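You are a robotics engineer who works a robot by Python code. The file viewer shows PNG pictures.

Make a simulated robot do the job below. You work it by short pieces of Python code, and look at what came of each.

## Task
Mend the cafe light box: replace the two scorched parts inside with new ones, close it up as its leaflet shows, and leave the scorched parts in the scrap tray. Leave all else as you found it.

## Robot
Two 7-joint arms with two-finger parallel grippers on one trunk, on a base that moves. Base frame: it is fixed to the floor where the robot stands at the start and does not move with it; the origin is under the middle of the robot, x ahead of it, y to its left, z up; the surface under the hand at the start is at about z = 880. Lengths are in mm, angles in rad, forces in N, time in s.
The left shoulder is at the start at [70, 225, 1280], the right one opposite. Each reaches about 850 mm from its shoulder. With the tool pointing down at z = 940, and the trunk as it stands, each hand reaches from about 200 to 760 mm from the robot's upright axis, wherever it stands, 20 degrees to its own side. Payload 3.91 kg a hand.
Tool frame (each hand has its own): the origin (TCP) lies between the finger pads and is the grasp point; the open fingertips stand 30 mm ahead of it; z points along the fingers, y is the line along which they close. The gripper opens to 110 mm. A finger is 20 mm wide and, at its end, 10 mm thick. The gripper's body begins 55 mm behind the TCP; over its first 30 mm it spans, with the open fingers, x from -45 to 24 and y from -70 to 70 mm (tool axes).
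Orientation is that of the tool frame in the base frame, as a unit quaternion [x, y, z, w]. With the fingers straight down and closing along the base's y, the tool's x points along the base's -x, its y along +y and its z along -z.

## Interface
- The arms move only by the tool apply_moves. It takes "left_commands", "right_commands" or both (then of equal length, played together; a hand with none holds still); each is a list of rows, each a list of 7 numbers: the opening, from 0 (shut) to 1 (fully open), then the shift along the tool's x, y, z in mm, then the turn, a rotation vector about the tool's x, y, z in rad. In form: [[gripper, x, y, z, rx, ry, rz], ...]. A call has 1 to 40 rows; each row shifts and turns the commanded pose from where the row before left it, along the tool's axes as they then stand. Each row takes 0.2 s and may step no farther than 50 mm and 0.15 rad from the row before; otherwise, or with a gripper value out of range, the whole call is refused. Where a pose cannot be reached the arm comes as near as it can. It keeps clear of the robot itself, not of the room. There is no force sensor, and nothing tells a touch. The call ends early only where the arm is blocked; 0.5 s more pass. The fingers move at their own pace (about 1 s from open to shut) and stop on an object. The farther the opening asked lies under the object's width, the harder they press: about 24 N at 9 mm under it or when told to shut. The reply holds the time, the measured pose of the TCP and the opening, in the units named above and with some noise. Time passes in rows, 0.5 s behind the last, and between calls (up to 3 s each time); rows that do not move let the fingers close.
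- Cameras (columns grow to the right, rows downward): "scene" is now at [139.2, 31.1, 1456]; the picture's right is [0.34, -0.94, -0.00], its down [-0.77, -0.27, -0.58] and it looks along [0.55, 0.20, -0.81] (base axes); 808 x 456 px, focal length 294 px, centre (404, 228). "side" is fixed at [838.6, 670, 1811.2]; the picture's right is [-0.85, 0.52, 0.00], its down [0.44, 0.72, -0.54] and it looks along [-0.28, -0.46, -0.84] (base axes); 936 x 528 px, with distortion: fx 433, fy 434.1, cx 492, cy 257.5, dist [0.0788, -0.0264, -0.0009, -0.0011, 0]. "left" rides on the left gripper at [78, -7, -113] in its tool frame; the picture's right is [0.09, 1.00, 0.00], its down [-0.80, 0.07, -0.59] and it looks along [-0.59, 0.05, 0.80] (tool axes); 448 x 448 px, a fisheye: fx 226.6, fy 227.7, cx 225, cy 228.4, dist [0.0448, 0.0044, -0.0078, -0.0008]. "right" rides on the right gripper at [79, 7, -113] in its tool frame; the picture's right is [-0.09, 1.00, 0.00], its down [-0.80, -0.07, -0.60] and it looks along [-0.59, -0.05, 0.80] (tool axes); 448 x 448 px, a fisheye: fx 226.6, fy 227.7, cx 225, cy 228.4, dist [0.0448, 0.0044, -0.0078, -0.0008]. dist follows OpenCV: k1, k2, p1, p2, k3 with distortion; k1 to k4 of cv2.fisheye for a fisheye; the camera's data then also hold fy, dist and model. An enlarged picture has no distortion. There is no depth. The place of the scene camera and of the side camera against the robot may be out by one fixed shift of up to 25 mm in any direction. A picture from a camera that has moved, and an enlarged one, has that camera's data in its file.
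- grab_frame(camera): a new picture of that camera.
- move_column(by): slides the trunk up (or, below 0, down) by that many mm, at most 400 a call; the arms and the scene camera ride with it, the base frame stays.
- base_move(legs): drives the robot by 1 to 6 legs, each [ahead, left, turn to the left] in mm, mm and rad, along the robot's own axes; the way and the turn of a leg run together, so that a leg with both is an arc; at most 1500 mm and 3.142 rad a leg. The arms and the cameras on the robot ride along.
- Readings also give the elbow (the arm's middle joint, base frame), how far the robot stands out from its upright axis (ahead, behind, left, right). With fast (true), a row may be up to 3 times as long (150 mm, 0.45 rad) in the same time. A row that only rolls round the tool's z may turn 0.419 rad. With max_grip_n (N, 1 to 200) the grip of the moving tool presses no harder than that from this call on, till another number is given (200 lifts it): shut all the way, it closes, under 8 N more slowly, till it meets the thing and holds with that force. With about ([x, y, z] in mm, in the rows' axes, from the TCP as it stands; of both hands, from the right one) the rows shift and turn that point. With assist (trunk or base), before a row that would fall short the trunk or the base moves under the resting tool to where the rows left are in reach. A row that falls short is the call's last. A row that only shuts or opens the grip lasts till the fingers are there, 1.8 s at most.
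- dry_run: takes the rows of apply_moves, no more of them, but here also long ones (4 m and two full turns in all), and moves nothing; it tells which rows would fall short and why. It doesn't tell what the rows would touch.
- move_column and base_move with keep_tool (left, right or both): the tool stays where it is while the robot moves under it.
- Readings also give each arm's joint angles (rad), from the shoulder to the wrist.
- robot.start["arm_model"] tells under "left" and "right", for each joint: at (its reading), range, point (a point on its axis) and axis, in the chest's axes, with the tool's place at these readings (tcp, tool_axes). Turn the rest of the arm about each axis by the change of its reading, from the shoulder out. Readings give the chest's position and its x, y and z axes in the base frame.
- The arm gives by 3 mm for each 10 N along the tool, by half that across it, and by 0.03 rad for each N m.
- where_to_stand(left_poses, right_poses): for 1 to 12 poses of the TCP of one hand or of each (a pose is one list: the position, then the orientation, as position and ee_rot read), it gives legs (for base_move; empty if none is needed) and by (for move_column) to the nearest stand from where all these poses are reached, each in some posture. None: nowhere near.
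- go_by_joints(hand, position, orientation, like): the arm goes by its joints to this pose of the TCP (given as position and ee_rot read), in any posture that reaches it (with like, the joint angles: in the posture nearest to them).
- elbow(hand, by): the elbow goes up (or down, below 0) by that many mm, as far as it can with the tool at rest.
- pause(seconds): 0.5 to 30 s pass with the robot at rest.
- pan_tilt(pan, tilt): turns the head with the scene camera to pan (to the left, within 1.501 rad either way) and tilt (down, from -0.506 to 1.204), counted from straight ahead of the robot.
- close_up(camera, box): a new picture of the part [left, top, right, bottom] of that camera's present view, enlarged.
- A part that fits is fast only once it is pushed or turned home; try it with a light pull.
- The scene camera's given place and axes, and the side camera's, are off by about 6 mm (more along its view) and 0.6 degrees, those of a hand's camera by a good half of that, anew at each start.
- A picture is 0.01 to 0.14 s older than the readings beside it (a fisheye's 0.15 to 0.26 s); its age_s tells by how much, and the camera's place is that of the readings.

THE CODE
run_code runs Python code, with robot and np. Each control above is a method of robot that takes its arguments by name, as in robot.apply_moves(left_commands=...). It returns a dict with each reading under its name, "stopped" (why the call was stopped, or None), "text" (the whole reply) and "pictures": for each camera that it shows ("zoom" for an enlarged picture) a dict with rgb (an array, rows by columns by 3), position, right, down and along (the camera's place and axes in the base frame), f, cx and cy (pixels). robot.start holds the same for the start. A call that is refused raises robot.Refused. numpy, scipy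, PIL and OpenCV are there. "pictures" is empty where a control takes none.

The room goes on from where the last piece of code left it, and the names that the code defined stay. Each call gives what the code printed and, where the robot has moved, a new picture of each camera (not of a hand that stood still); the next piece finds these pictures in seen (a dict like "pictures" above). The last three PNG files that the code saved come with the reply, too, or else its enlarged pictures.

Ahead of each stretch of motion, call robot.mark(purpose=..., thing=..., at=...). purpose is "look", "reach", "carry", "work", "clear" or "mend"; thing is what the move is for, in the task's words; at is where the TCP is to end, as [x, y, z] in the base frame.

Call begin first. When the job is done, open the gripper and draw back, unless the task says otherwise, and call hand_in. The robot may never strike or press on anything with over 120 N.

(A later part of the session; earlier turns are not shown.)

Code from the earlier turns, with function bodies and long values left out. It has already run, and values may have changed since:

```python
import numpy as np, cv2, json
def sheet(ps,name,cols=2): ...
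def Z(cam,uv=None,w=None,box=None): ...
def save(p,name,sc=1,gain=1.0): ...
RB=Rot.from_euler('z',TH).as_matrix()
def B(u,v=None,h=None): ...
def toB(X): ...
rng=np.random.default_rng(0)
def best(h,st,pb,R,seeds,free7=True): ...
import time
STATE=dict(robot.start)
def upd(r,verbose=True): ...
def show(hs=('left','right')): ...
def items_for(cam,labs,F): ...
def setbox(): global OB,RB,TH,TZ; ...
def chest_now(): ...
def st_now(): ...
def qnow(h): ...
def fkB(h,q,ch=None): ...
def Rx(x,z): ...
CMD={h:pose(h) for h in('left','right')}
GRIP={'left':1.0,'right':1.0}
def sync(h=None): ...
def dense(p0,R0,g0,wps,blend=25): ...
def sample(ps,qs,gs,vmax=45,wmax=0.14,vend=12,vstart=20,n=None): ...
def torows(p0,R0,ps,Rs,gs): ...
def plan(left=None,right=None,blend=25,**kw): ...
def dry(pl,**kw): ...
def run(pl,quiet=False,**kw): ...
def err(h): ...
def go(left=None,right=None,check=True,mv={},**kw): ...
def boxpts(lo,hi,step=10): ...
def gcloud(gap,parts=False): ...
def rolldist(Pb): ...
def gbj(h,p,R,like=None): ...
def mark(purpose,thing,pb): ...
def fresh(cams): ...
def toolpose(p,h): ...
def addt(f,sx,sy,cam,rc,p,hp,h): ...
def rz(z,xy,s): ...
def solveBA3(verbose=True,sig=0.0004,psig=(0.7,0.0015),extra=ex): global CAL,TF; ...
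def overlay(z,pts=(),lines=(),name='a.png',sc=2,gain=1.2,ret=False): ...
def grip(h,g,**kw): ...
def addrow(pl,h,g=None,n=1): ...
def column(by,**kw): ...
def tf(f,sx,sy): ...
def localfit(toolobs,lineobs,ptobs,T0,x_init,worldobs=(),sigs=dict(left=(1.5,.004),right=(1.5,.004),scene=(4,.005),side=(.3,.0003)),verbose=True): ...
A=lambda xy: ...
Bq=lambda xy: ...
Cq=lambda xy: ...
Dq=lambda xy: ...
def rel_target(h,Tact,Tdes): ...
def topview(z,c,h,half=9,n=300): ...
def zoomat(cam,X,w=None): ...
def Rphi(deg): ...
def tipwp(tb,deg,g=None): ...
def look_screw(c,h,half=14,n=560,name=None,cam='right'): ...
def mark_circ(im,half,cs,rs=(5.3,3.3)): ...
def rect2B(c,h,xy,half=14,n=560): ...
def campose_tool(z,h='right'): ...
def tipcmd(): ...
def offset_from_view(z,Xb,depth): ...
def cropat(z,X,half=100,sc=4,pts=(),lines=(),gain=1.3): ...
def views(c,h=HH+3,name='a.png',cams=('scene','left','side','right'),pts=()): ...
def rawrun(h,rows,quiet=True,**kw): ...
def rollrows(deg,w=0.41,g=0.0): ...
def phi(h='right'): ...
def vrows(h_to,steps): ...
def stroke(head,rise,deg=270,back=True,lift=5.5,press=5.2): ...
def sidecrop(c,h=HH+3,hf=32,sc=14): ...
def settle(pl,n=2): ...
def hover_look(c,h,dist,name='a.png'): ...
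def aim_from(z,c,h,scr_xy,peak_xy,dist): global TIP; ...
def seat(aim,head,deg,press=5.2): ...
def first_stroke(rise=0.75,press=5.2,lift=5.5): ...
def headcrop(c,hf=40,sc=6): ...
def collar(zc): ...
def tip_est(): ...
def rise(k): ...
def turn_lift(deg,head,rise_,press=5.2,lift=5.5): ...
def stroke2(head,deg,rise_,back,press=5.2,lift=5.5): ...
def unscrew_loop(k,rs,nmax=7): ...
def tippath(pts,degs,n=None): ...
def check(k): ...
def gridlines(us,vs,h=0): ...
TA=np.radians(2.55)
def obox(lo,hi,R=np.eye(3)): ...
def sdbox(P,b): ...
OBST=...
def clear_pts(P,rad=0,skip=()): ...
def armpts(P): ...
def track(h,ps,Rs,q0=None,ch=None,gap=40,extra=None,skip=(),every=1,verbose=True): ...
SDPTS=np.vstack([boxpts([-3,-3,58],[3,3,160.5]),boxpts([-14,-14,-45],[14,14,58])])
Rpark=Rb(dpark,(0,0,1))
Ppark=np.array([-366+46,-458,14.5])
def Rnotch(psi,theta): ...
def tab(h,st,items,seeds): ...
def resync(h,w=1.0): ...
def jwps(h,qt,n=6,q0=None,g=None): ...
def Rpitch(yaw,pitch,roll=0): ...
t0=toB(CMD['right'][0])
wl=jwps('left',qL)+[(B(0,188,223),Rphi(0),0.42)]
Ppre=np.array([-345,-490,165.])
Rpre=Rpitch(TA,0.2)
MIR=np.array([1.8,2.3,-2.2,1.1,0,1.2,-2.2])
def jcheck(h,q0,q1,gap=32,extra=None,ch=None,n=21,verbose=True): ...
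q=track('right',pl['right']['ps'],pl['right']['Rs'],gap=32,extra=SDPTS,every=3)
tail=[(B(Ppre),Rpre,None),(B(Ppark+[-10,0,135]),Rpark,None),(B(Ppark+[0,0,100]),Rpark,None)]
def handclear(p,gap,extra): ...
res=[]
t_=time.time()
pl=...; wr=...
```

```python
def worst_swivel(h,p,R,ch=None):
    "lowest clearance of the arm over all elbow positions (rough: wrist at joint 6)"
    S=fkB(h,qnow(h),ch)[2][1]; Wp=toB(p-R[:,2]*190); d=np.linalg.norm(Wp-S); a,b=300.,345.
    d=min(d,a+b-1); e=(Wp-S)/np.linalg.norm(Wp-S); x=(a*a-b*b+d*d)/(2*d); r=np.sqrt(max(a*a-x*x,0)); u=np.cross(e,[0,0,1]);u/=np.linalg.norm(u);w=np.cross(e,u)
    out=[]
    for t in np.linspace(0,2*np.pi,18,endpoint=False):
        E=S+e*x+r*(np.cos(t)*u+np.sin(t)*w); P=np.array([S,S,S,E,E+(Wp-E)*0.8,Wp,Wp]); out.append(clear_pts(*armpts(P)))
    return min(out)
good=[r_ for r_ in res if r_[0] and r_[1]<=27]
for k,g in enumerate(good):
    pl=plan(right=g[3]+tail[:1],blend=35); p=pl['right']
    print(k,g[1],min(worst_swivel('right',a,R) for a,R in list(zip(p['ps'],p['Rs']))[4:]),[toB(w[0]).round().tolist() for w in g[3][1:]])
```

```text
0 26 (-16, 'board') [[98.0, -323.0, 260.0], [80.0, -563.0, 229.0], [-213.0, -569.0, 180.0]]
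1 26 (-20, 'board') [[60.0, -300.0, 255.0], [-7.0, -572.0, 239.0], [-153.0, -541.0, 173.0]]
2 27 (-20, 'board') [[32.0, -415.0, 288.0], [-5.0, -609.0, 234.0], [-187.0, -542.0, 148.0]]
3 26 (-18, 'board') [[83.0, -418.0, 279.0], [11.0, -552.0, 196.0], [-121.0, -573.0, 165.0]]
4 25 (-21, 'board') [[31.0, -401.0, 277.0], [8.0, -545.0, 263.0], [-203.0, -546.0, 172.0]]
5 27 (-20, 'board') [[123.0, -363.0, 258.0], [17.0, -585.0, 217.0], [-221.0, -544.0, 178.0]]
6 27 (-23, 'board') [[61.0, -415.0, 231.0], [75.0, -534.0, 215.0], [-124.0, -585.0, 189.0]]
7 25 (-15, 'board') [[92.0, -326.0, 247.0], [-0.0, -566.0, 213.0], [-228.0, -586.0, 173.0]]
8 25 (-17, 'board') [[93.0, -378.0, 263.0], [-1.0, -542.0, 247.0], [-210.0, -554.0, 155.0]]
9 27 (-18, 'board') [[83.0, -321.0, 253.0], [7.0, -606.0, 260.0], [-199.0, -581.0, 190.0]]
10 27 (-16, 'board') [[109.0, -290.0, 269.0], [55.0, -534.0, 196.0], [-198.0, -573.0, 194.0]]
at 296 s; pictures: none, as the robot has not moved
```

```python
Ppre=np.array([-345,-500,180.])
tail=[(B(Ppre),Rpre,None),(B(Ppark+[-10,0,135]),Rpark,None),(B(Ppark+[0,0,100]),Rpark,None)]
out=[]
for k in(4,7,8):
  for dz in(50,80):
    g=good[k][3]; wr=[g[0]]+[(w[0]+[0,0,dz*f]+RB@[0,-15,0],w[1],None) for w,f in zip(g[1:],(0.8,1,1))]
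    pl=plan(right=wr+tail,blend=35); tx=robot.dry_run(right_commands=pl['right']['rows'])['text']
    p=plan(right=wr+tail[:1],blend=35)['right']; ws=[worst_swivel('right',a,R)[0] for a,R in zip(p['ps'],p['Rs'])]
    print(k,dz,tx[:70],ws); out.append(wr)
```

```text
4 50 right hand would fall short: row 23, 24, 25 (row 23: joint 2, 3 at its [20, 0, -9, -15, -18, -20, -20, -20, -17, -5, 13, 40, 69, 64, 58, 57, 59, 60, 63, 61, 63, 69, 75, 80]
4 80 right hand would fall short: row 23, 24, 25 (row 23: joint 2, 3 at its [20, -1, -10, -16, -19, -19, -18, -16, -12, 2, 21, 49, 72, 64, 57, 54, 56, 58, 59, 57, 60, 67, 74, 80]
7 50 every row is in reach [20, -5, -15, -15, -13, -16, -12, -7, 0, 10, 24, 42, 68, 98, 99, 104, 123, 152, 166, 123, 98, 87, 82, 80]
7 80 every row is in reach [20, -4, -14, -13, -14, -16, -10, -4, 1, 9, 21, 36, 58, 88, 98, 96, 102, 112, 132, 127, 103, 89, 83, 81, 80]
8 50 every row is in reach [20, -6, -16, -17, -11, -6, -4, 1, 8, 15, 21, 26, 33, 42, 43, 47, 53, 63, 76, 75, 73, 74, 77, 80]
8 80 right hand would fall short: row 23, 24, 25 (row 23: joint 2, 3 at its [20, -6, -17, -15, -8, -7, -4, 3, 11, 17, 25, 29, 36, 42, 41, 44, 51, 58, 68, 67, 68, 72, 76, 80]
at 296 s; pictures: scene, side
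```

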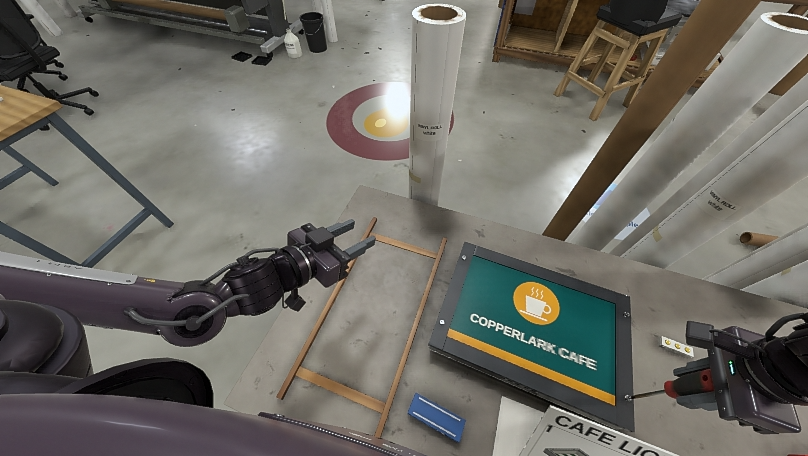

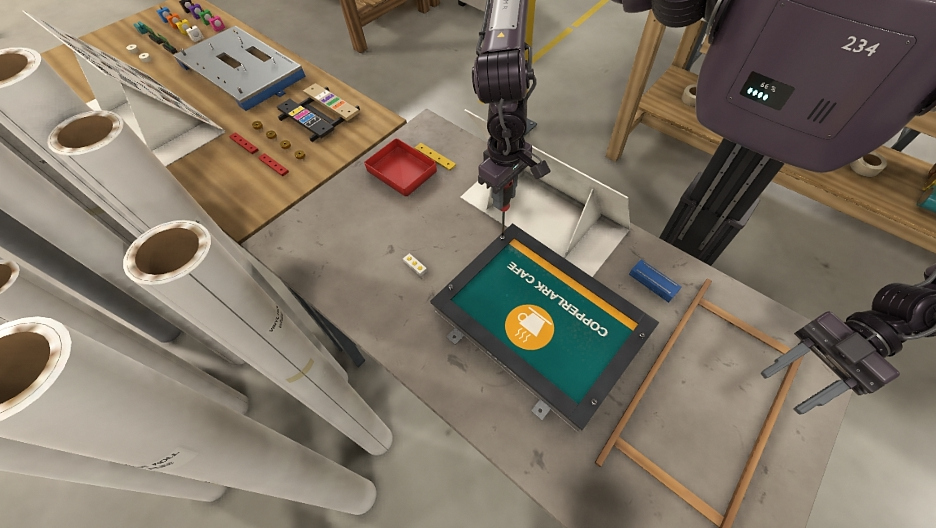

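```python
WR_PARK=out[2]
pl=plan(right=WR_PARK+tail[:1],left=wl,blend=35)
full=plan(right=WR_PARK+tail,blend=35)
mark('carry','screwdriver',Ppark)
if dry(pl):
    r=run(pl)
    print(tip_est()[0])
    pl=plan(right=tail[1:],blend=20); dry(pl)
```

```text
dry 24 rows: every row is in reach
left err (array([ 0.6, -1.3, -0.9]), array([ 2. , -0.3,  2.3]))
right err (array([ 2.7, -2. ,  0.1]), array([ 4.8,  1. , 10.2]))
left tcp [  0.61 186.75 222.12] z [ 0.  0. -1.] x [1. 0. 0.] gap 46.9 q [ 1.86  0.13 -2.16  1.62 -1.01  0.26 -0.14] elbow [-115.  418.  625.]
right tcp [-342.32 -501.96  180.12] z [ 0.98  0.06 -0.2 ] x [0.2  0.01 0.98] gap 31.7 q [-1.09  0.76  0.12  0.82  1.33  1.08 -1.22] elbow [-550. -288.  437.]
base [-462.18  151.7 ] 0.054 chest [49.7, 376.7, 1433.0] t 304.4
[-0.72  6.32]
dry 4 rows: every row is in reach
at 304 s; pictures: scene, right, left, side, 698_zoom.png
```

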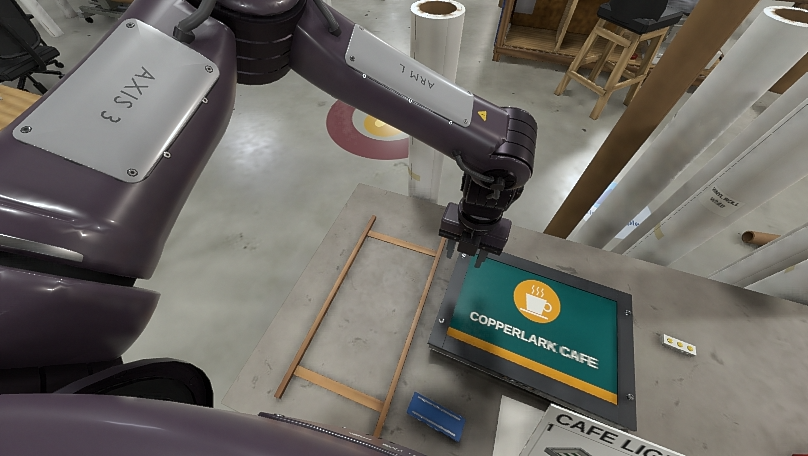

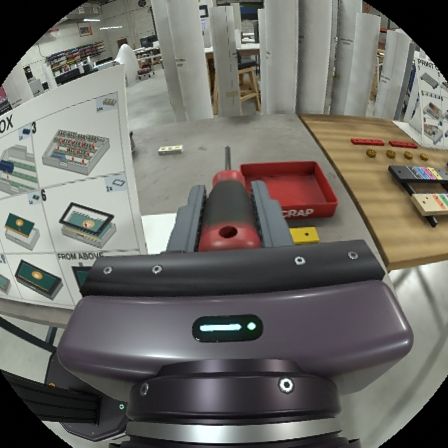

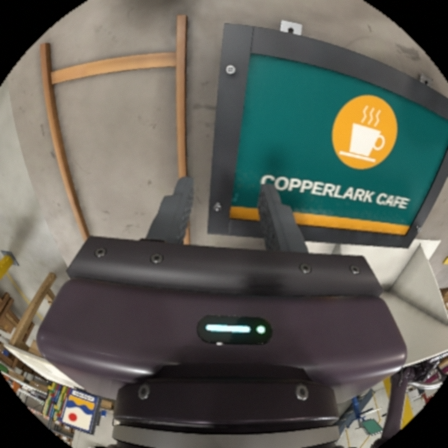

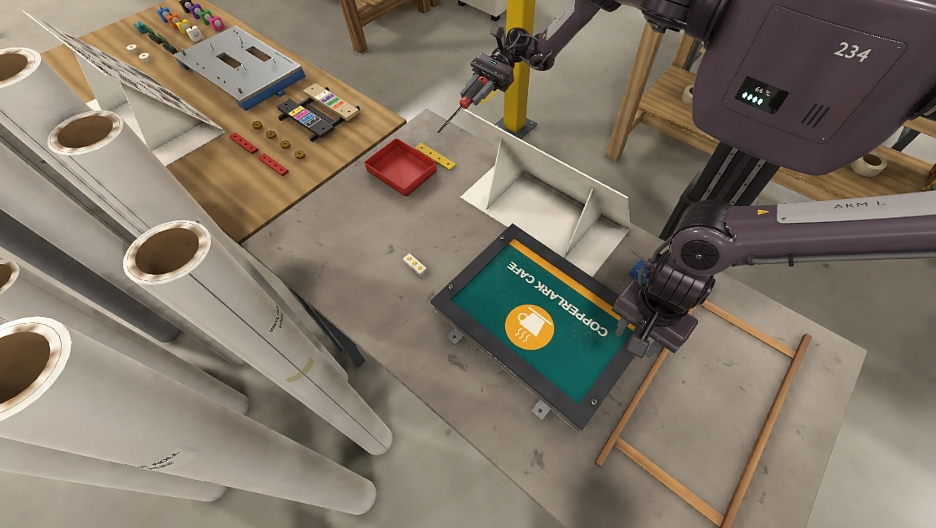

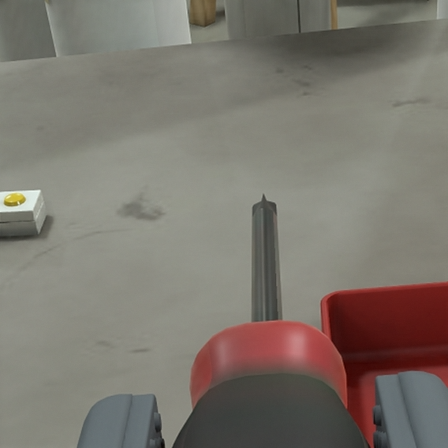

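```python
column(-100)
resync('right',0.8)
pl=plan(right=[(B(Ppark+[-8,-4,42]),Rpitch(TA,0.08),None),(B(Ppark+[0,0,12]),Rpark,None)],blend=15,vmax=25,vend=6)
q=track('right',pl['right']['ps'],pl['right']['Rs'],gap=32,extra=SDPTS,every=2)
if dry(pl): r=run(settle(pl,1))
za=Z('side',box=[410,90,520,200]); overlay(za,[],[[B(-363.4,-484.3,0),B(-366.5,-400,0)]],'a.png',sc=1.8)
```

```text
[(array([ 0. , -1.2, -0.6]), array([ 2. , -0.3,  2.3])), (array([ 3.9, -3.3, -0.7]), array([3.3, 1.2, 9. ]))]
left tcp [  0.   186.83 122.42] z [ 0.  0. -1.] x [1. 0. 0.] gap 46.9 q [ 1.86  0.12 -2.17  1.62 -0.99  0.26 -0.14] elbow [-112.  415.  531.]
right tcp [-341.07 -503.3    79.32] z [ 0.98  0.05 -0.2 ] x [0.2  0.01 0.98] gap 31.7 q [-1.09  0.75  0.15  0.83  1.27  1.11 -1.26] elbow [-551. -286.  341.]
base [-462.18  151.7 ] 0.054 chest [48.7, 377.7, 1335.1] t 306.1
right resync [ 4.2 -3.1 -0.1] [ 3.2 -1.   9.3]
0 0.2 0.07 [-1.08  0.71  0.17  0.9   1.22  1.11 -1.36] [-559. -279.  332.] arm (126, 'table') hand (47, 'table') load (13, 'tray')
2 0.1 0.18 [-0.97  0.61  0.21  0.91  1.1   1.2  -1.5 ] [-561. -257.  303.] arm (99, 'table') hand (17, 'table') load (28, 'table')
4 0.0 0.27 [-0.88  0.57  0.23  0.84  1.01  1.29 -1.58] [-551. -247.  282.] arm (86, 'table') hand (9, 'table') load (10, 'table')
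dry 5 rows: every row is in reach
right err (array([-0.5, -0.1, -1.6]), array([-0.6,  2.6, -1. ]))
right tcp [-320.54 -458.07   24.92] z [ 1.    0.04 -0.06] x [0.06 0.   1.  ] gap 31.7 q [-0.82  0.58  0.18  0.73  1.19  1.3  -1.4 ] elbow [-538. -243.  269.]
base [-462.18  151.7 ] 0.054 chest [51.0, 377.7, 1333.2] t 307.7
at 308 s; pictures: scene, right, left, side, a.png
```

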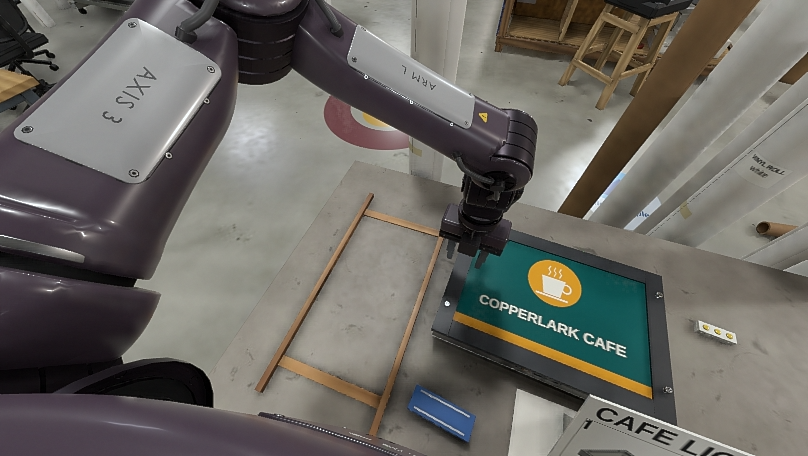

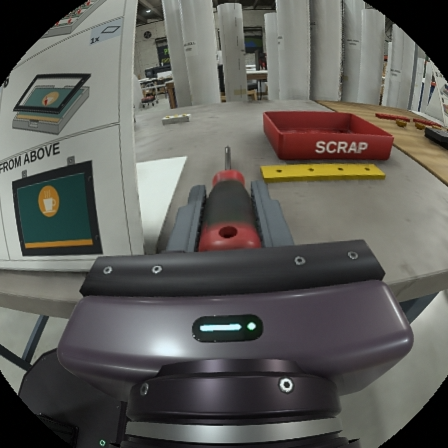

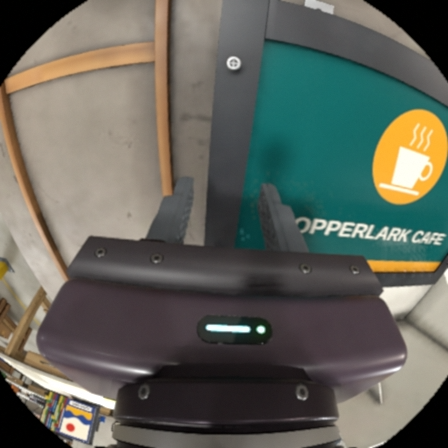

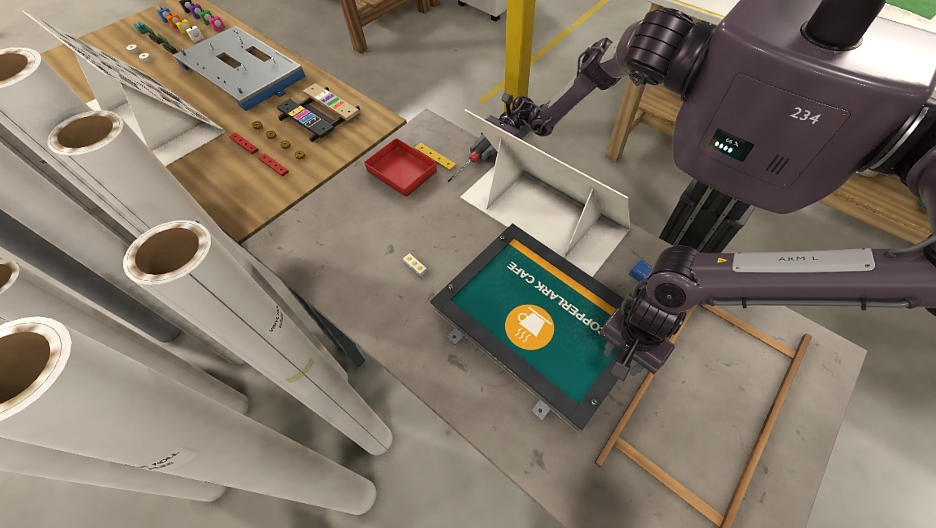

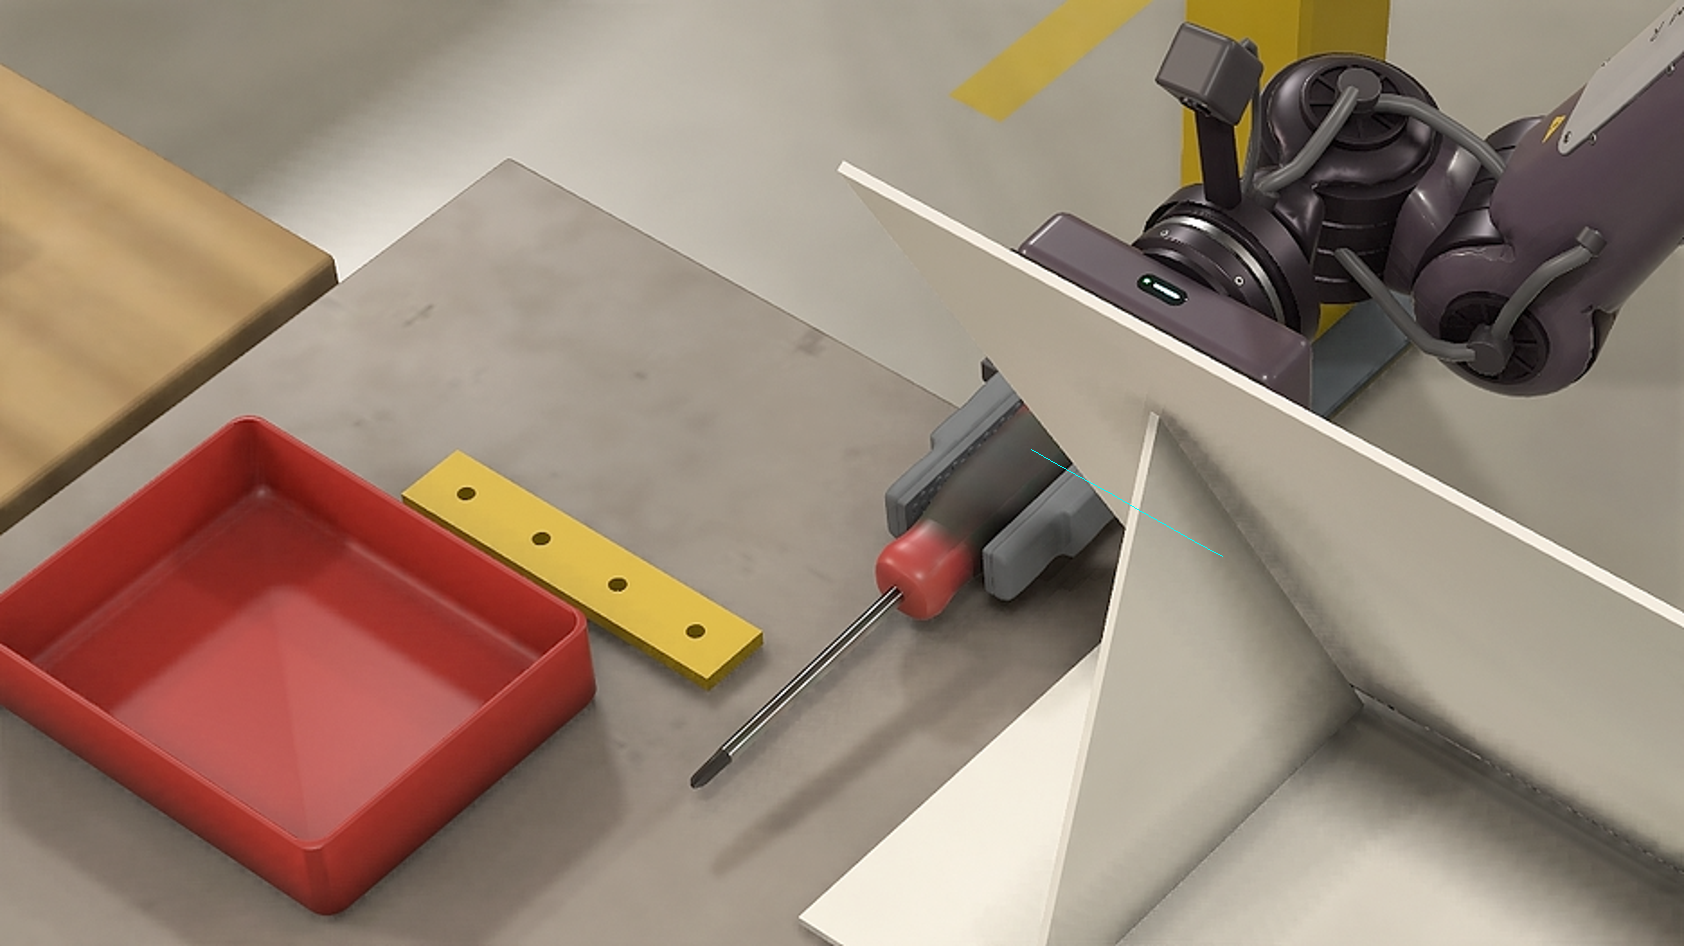

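```python
pl=plan(right=[(B(Ppark+[0,0,1.0]),Rpark,None)],vmax=4,vend=2); r=run(settle(pl,1))
PARK_CMD=CMD['right']
zc1=Z('right',box=[178,112,262,196])
mark('clear','screwdriver',Ppark-[100,0,0])
r=grip('right',0.42); r=upd(robot.pause(seconds=0.7))
zc2=Z('right',box=[178,112,262,196]); zc3=Z('right',box=[150,110,310,270])
sheet([zc1,zc2,zc3],'a.png',3); print(STATE['right_finger_gap'],err('right'))
```

```text
right err (array([-1.3, -1. ,  1.2]), array([-3.5,  1.6, -1.2]))
right tcp [-321.35 -458.97   16.72] z [ 1.    0.04 -0.05] x [0.05 0.01 1.  ] gap 31.7 q [-0.76  0.56  0.21  0.67  1.15  1.36 -1.43] elbow [-530. -240.  260.]
base [-462.27  151.73] 0.054 chest [48.1, 379.2, 1332.4] t 308.6
46.3 (array([ 0. , -1.6, -1. ]), array([-2.4,  0. , -2.4]))
at 311 s; pictures: scene, right, side, a.png
```

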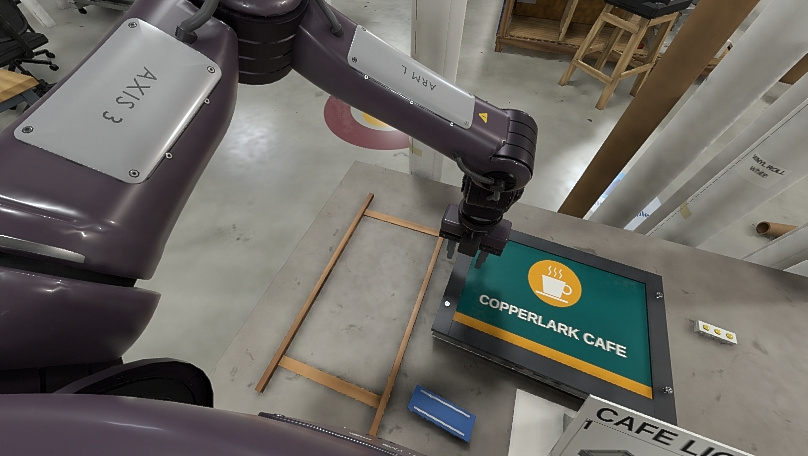

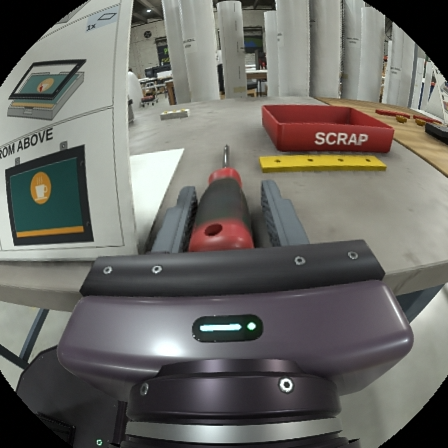

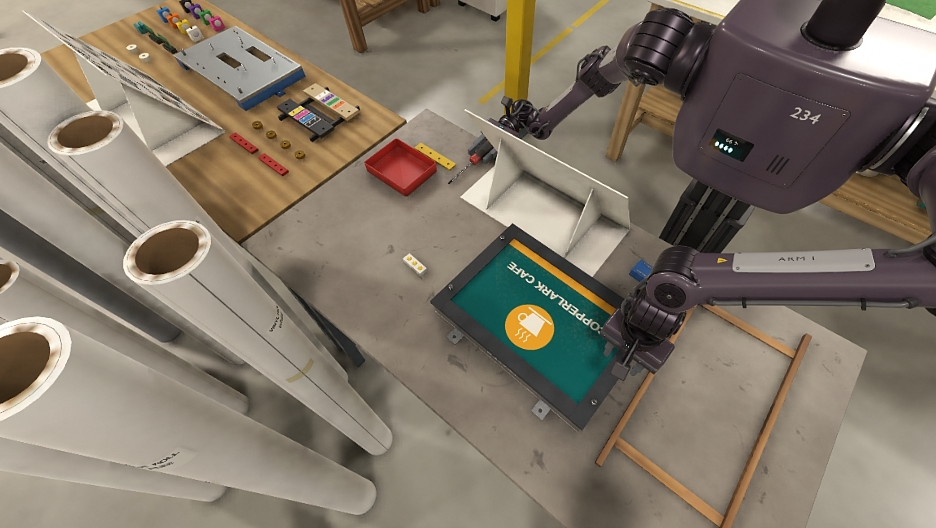

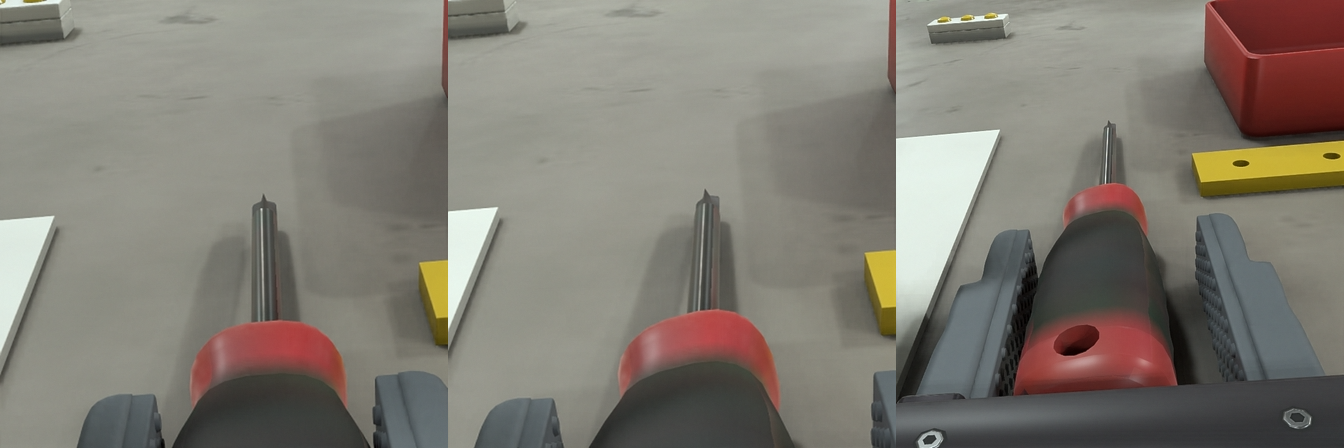

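```python
mark('clear','screwdriver',Ppark+[0,0,90])
column(90,keep_tool='left')
resync('right',0.7); resync('left',0.7)
zc3=Z('right',box=[150,110,310,270]); save(zc3,'a.png',1.5)
PR0=np.array([0,-188.2,125.])
def mkpath(i):
    return [(B(-345,-520,190),Rpitch(TA,0.2),0.42),
    (B(rng.uniform(-240,-150),rng.uniform(-610,-560),rng.uniform(200,260)),Rpitch(rng.uniform(-.1,.2),rng.uniform(.1,.6),rng.uniform(-.3,.3)),None),
    (B(rng.uniform(-40,60),rng.uniform(-600,-520),rng.uniform(220,300)),Rpitch(rng.uniform(-.1,.4),rng.uniform(.5,1.2),rng.uniform(-.5,.5)),None),
    (B(rng.uniform(40,100),rng.uniform(-380,-280),rng.uniform(230,290)),Rpitch(0,rng.uniform(1.25,1.57),rng.uniform(-.4,.4)),None)]
res2=[];t_=time.time()
for i in range(50):
    wr=mkpath(i); pl=plan(right=wr+[(B(PR0),Rphi(0),None),(B(-60,-190,240),Rphi(0),None)],blend=35)
    if len(pl['right']['rows'])>40: continue
    tx=robot.dry_run(right_commands=pl['right']['rows'])['text']; res2.append((tx.startswith('every'),len(pl['right']['rows']),wr,tx[28:110]))
    if time.time()-t_>90: break
for r_ in res2[:50]: print(r_[0],r_[1],r_[3])
```

```text
[(array([-0.5, -0.3, -1.7]), array([ 2. , -0.3,  2.3])), (array([-0.4, -1.7, -0.4]), array([-2. ,  2.8, -2.4]))]
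left tcp [ -0.55 187.74 121.32] z [ 0.  0. -1.] x [1. 0. 0.] gap 46.9 q [ 1.68  0.05 -2.27  1.47 -0.89  0.16 -0.18] elbow [-102.  397.  560.]
right tcp [-320.42 -459.69  105.12] z [ 1.    0.04 -0.06] x [0.06 0.   1.  ] gap 46.3 q [-0.76  0.56  0.21  0.68  1.15  1.36 -1.44] elbow [-525. -239.  349.]
base [-462.18  151.7 ] 0.054 chest [51.4, 377.9, 1420.6] t 312.8
right resync [ 0.5 -1.6 -0.4] [-2.2  1.9 -0.5]
left resync [ 0.4  0.  -1.8] [ 2.3 -0.8  2.7]
True 25 
True 26 
True 27 
True 25 
True 26 
True 24 
True 27 
True 27 
True 25 
True 27 
True 28 
True 26 
True 27 
True 25 
True 26 
True 26 
True 26 
True 27 
True 27 
True 25 
True 26 
True 26 
True 25 
True 26 
True 27 
True 25 
True 25 
True 26 
True 27 
True 25 
True 31 
True 26 
True 26 
True 28 
True 25 
True 29 
True 25 
True 26 
True 25 
True 27 
True 25 
True 25 
True 26 
True 27 
True 28 
True 27 
True 26 
True 26 
True 26 
True 26
at 313 s; pictures: scene, right, side, a.png
```

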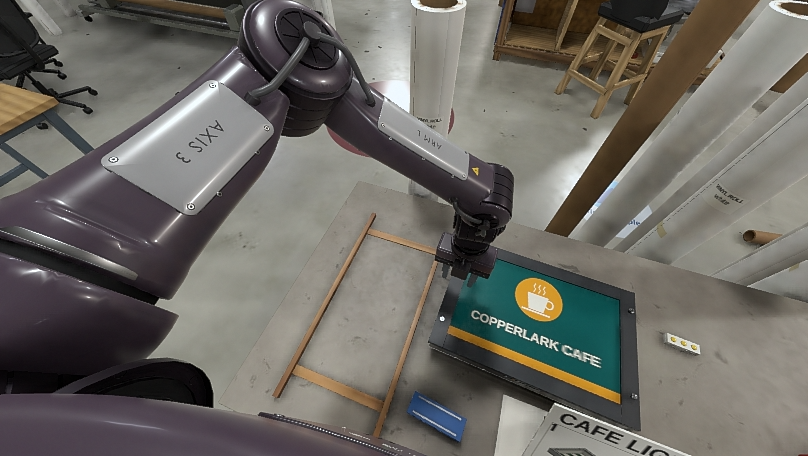

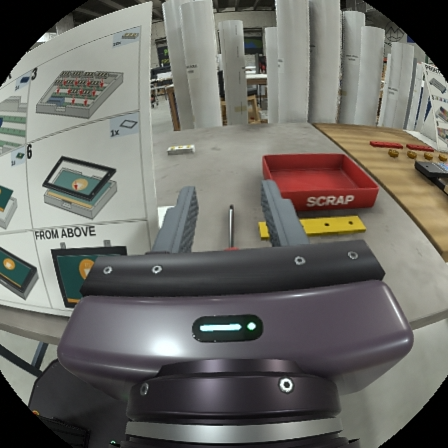

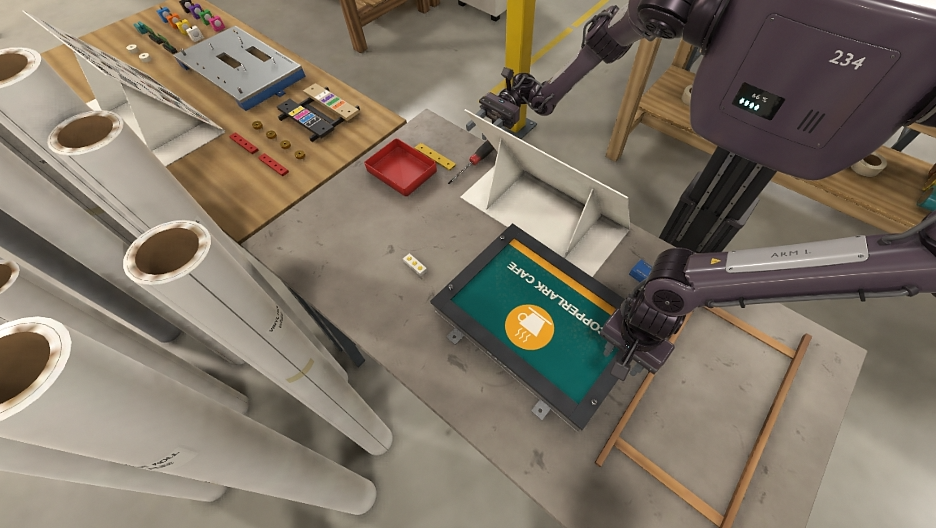

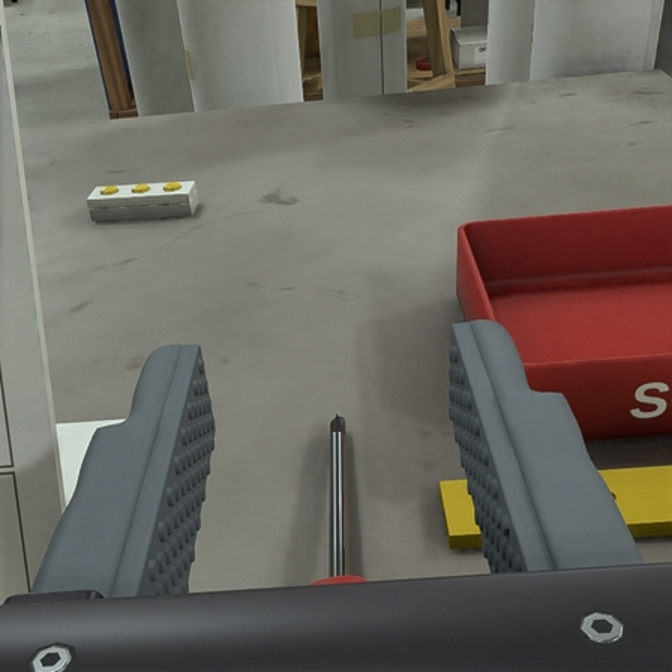

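```python
wr=[(B(-340,-515,180),Rpitch(TA,0.2),0.42),(B(-195,-585,235),Rpitch(0.05,0.45),None),(B(0,-560,270),Rpitch(0.1,1.0),None),(B(55,-340,260),Rpitch(0,1.5),None)]
pl=plan(right=wr,blend=40); p=pl['right']
print([worst_swivel('right',a,R)[0] for a,R in zip(p['ps'],p['Rs'])])
q=track('right',p['ps'],p['Rs'],gap=47,every=3)
mark('reach','frame',(0,-188,83))
if dry(plan(right=wr+[(B(PR0),Rphi(0),None),(B(-60,-190,240),Rphi(0),None)],blend=40)): r=run(pl)
```

```text
[60, 63, 57, 44, 36, 34, 30, 18, 16, 26, 21, 4, -9, -17, -20, -21, -21]
0 0.1 0.23 [-0.92  0.62  0.21  0.82  1.1   1.25 -1.47] [-549. -260.  380.] arm (146, 'table') hand (39, 'board')
3 6.9 0.0 [-1.15  1.09 -0.22  0.75  1.47  0.64 -1.01] [-485. -343.  466.] arm (213, 'table') hand (108, 'board')
6 0.1 0.08 [-0.57  1.71 -1.33  0.93  1.39  0.13 -0.81] [-346. -371.  557.] arm (182, 'board') hand (129, 'board')
9 0.0 0.57 [-0.45  2.   -0.89  1.16  0.54  0.57 -1.  ] [-303. -349.  635.] arm (176, 'board') hand (153, 'board')
12 0.0 0.41 [-0.48  2.16 -0.41  1.43 -0.28  0.53 -1.16] [-274. -322.  675.] arm (188, 'board') hand (164, 'board')
15 0.0 0.39 [-0.72  2.17  0.1   1.46 -0.79  0.47 -1.15] [-237. -312.  658.] arm (231, 'board') hand (196, 'board')
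16 0.0 0.37 [-0.77  2.2   0.17  1.45 -0.84  0.48 -1.12] [-227. -306.  656.] arm (240, 'board') hand (201, 'box')
dry 24 rows: every row is in reach
right err (array([ 0.4,  0.2, -0.7]), array([3.5, 1.5, 0.4]))
right tcp [  55.42 -339.81  259.32] z [ 0.07  0.   -1.  ] x [1.   0.   0.07] gap 46.3 q [-0.91  2.    0.55  1.4  -1.13  0.31 -1.31] elbow [-247. -330.  614.]
base [-462.18  151.7 ] 0.054 chest [54.3, 379.3, 1422.4] t 318.6
at 319 s; pictures: scene, right, side
```

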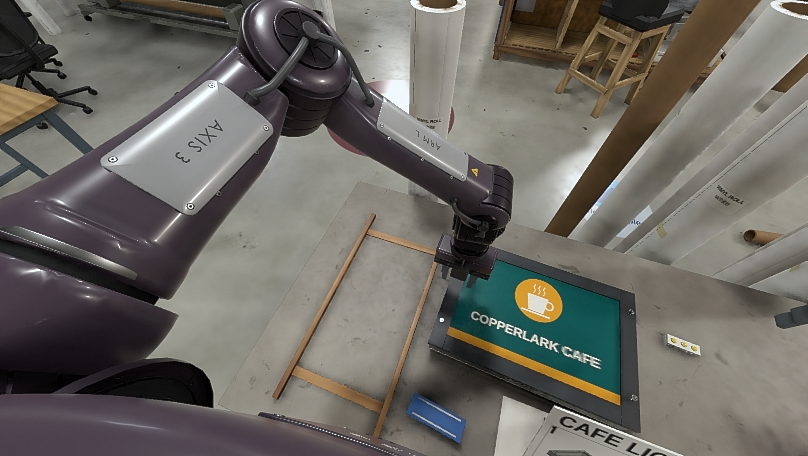

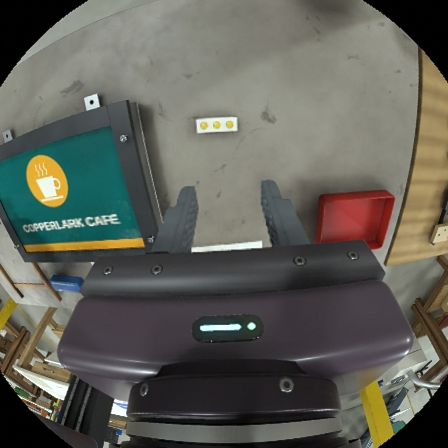

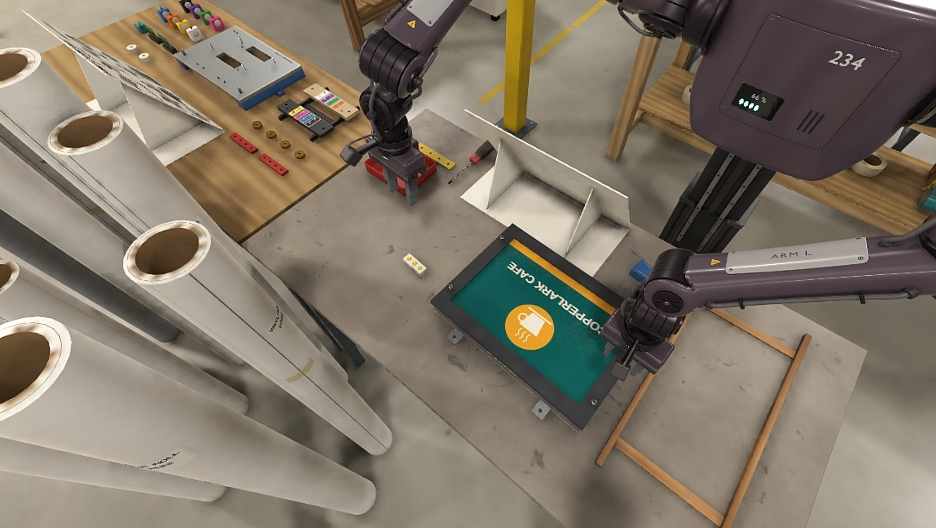

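```python
pl=plan(right=[(B(PR0),Rphi(0),None),(B(0,-188,83),Rphi(0),None),(B(0,-188,130),Rphi(0),None),(B(-50,247,130),Rphi(0),None)],blend=10); dry(pl)
for pb in((20,-200,200),(30,-220,250),(40,-250,260)):
    m,q,P=best('right',st_now(),pb,Rphi(0),[np.array([1.5,1,-2,1.6,-1,0,-1.])],False); print(pb,round(m,2),q)
    jcheck('right',qnow('right'),q,gap=47)
```

```text
dry 18 rows: right hand would fall short: row 6, 10, 11, 12, 13, 14, 15, 16, 17, 18 (row 6: joint 1, 2 at its end (1 is at the shoulder); short by 16.0 mm and 0.0 rad; the last pose is in reach with the trunk moved by -450.0 mm; with assist the robot looks for a place from which the rows are in reach)
(20, -200, 200) 0.28 [ 1.82  1.1  -2.17  1.66 -1.18  0.08 -0.97]
    [  53. -341.  262.] [ 0.07  0.   -1.  ] [-243. -333.  612.] [(201, 'board'), (239, 'board')]
    [ -22. -419.  257.] [ 0.08 -0.01 -1.  ] [-313. -360.  606.] [(125, 'board'), (179, 'board')]
    [ -61. -389.  197.] [ 0.06  0.12 -0.99] [-344. -371.  557.] [(75, 'board'), (110, 'board')]
    [ -45. -294.  151.] [ 0.02  0.25 -0.97] [-319. -366.  511.] [(89, 'box'), (101, 'board')]
    [ -10. -210.  154.] [-0.03  0.23 -0.97] [-260. -348.  511.] [(66, 'box'), (147, 'board')]
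    [  24. -203.  197.] [-0.  0. -1.] [-212. -324.  569.] [(111, 'box'), (196, 'board')]
min clearance (66, 'box') dev 140 sink 50
(30, -220, 250) 0.2 [ 2.    1.1  -2.26  1.64 -1.26  0.17 -1.02]
    [  53. -341.  262.] [ 0.07  0.   -1.  ] [-243. -333.  612.] [(201, 'board'), (239, 'board')]
    [ -21. -419.  264.] [ 0.09  0.   -1.  ] [-316. -360.  608.] [(128, 'board'), (185, 'board')]
    [ -56. -386.  210.] [ 0.07  0.16 -0.98] [-345. -371.  558.] [(80, 'board'), (121, 'board')]
    [ -35. -290.  174.] [ 0.03  0.29 -0.96] [-316. -366.  516.] [(106, 'board'), (119, 'board')]
    [   3. -214.  189.] [-0.03  0.25 -0.97] [-258. -349.  525.] [(100, 'box'), (172, 'board')]
    [  34. -223.  247.] [-0.  0. -1.] [-220. -325.  594.] [(161, 'box'), (231, 'board')]
min clearance (80, 'board') dev 130 sink 74
(40, -250, 260) 0.18 [ 2.03  1.11 -2.28  1.55 -1.28  0.21 -1.12]
    [  53. -341.  262.] [ 0.07  0.   -1.  ] [-243. -333.  612.] [(201, 'board'), (239, 'board')]
    [ -22. -425.  267.] [ 0.09  0.   -1.  ] [-316. -360.  608.] [(130, 'board'), (187, 'board')]
    [ -58. -398.  212.] [ 0.08  0.16 -0.98] [-345. -371.  559.] [(79, 'board'), (123, 'board')]
    [ -34. -309.  175.] [ 0.03  0.29 -0.96] [-316. -366.  517.] [(106, 'board'), (118, 'board')]
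    [   8. -239.  191.] [-0.03  0.25 -0.97] [-258. -349.  527.] [(111, 'box'), (177, 'board')]
    [  44. -253.  257.] [-0.  0. -1.] [-223. -326.  596.] [(172, 'box'), (244, 'board')]
min clearance (79, 'board') dev 135 sink 83
at 319 s; pictures: scene, side
```

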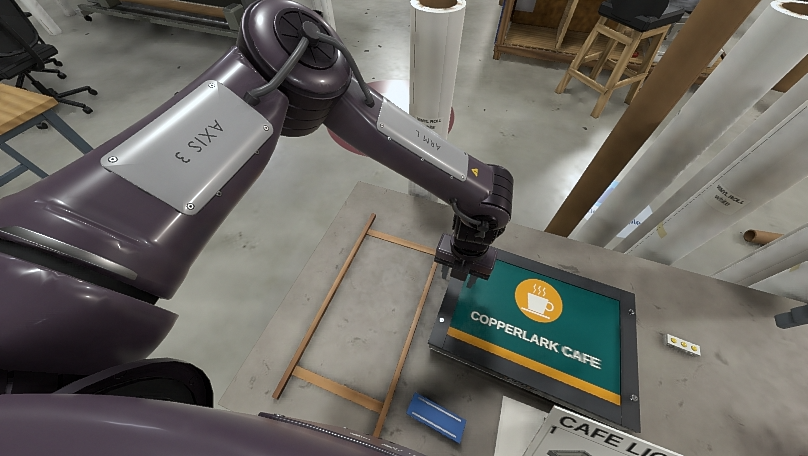

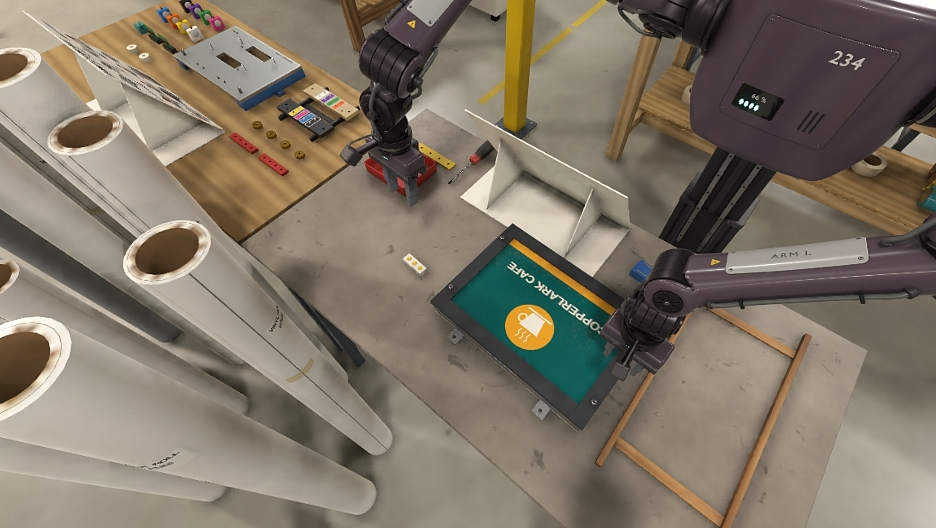

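```python
import inspect
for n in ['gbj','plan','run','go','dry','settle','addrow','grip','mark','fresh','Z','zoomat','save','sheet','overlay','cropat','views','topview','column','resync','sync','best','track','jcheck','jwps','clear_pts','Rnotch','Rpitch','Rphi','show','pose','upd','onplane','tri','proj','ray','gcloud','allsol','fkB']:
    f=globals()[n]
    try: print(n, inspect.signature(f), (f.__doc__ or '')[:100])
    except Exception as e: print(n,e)
show()
print(OBST)
```

```text
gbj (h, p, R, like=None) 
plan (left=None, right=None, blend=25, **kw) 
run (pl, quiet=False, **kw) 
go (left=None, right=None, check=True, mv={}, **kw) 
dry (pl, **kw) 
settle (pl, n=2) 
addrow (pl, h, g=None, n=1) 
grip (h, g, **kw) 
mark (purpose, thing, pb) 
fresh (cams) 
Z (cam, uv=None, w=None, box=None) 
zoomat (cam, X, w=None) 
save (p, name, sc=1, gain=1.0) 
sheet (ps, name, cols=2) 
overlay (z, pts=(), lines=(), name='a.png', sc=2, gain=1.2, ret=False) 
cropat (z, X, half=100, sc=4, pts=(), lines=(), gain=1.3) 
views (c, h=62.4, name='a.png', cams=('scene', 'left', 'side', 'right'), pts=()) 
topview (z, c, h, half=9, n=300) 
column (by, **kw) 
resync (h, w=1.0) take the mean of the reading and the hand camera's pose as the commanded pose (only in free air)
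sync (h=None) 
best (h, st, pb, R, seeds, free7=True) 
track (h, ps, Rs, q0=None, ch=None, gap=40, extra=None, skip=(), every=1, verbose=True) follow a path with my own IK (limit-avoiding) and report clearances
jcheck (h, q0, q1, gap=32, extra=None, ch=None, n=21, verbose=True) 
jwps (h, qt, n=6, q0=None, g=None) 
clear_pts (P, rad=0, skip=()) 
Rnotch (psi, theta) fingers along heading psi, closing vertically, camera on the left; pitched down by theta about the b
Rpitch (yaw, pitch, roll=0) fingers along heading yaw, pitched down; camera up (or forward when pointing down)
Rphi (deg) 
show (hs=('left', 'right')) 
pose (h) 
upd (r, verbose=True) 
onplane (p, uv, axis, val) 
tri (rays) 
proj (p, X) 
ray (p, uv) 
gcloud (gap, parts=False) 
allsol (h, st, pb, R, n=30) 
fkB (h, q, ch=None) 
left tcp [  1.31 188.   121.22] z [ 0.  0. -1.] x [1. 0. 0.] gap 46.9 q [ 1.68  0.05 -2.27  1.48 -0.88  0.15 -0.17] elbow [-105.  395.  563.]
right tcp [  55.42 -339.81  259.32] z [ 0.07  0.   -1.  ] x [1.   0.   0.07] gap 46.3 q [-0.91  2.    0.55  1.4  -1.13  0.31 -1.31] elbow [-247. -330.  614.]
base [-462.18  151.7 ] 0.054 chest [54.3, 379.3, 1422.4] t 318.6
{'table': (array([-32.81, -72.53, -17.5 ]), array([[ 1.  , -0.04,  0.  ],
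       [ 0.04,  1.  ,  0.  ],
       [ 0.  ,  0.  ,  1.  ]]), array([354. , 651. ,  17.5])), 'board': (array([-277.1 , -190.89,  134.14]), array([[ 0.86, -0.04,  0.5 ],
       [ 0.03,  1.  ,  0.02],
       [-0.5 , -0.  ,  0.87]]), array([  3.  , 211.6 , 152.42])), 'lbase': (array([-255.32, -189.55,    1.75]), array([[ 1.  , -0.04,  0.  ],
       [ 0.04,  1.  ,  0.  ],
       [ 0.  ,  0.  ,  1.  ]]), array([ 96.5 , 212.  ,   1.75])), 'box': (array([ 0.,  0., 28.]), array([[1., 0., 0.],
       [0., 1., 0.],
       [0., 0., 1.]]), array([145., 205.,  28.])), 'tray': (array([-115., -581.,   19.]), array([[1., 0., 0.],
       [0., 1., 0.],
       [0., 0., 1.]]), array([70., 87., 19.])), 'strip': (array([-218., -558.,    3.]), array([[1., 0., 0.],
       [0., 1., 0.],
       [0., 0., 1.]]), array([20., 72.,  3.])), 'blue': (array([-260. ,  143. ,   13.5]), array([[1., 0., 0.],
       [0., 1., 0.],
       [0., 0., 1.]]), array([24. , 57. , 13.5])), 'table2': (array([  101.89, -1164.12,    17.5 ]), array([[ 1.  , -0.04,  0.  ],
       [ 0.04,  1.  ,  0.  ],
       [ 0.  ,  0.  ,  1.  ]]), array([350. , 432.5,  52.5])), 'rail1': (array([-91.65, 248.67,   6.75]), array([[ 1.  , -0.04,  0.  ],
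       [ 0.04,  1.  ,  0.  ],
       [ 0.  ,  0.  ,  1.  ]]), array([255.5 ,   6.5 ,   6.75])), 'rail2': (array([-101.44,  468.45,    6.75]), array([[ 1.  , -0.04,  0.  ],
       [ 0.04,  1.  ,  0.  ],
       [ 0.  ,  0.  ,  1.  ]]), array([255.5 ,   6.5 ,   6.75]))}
at 319 s; pictures: none, as the robot has not moved
```

```python
P=fresh(['scene','side','left','right'])
print(type(P), P.keys() if hasattr(P,'keys') else None)
save(P['scene'],'a.png',sc=2); save(P['side'],'b.png',sc=2); sheet([P['left'],P['right']],'c.png')
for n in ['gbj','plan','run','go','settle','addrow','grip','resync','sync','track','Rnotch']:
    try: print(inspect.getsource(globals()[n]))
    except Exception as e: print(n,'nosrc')
```

```text
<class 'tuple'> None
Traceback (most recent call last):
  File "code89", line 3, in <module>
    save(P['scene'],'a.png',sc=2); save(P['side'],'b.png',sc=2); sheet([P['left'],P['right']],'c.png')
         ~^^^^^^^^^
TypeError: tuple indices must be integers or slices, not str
at 319 s; pictures: none, as the robot has not moved
```

```python
save(P[0],'a.png',sc=2); save(P[1],'b.png',sc=2); sheet([P[2],P[3]],'c.png')
import dis
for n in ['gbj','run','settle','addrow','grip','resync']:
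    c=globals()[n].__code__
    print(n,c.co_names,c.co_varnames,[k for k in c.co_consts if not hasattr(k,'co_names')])
print(CMD, GRIP)
```

```text
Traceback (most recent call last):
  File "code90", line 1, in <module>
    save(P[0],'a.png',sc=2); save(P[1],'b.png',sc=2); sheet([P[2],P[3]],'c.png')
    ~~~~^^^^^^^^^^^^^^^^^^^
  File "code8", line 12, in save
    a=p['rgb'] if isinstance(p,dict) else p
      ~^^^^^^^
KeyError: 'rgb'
at 319 s; pictures: none, as the robot has not moved
```

```python
Pf,Pr=P
save(Pf['scene'],'a.png',sc=2); save(Pf['side'],'b.png',sc=2); sheet([Pf['left'],Pf['right']],'c.png')
```

```text
at 319 s; pictures: a.png, b.png, c.png
```

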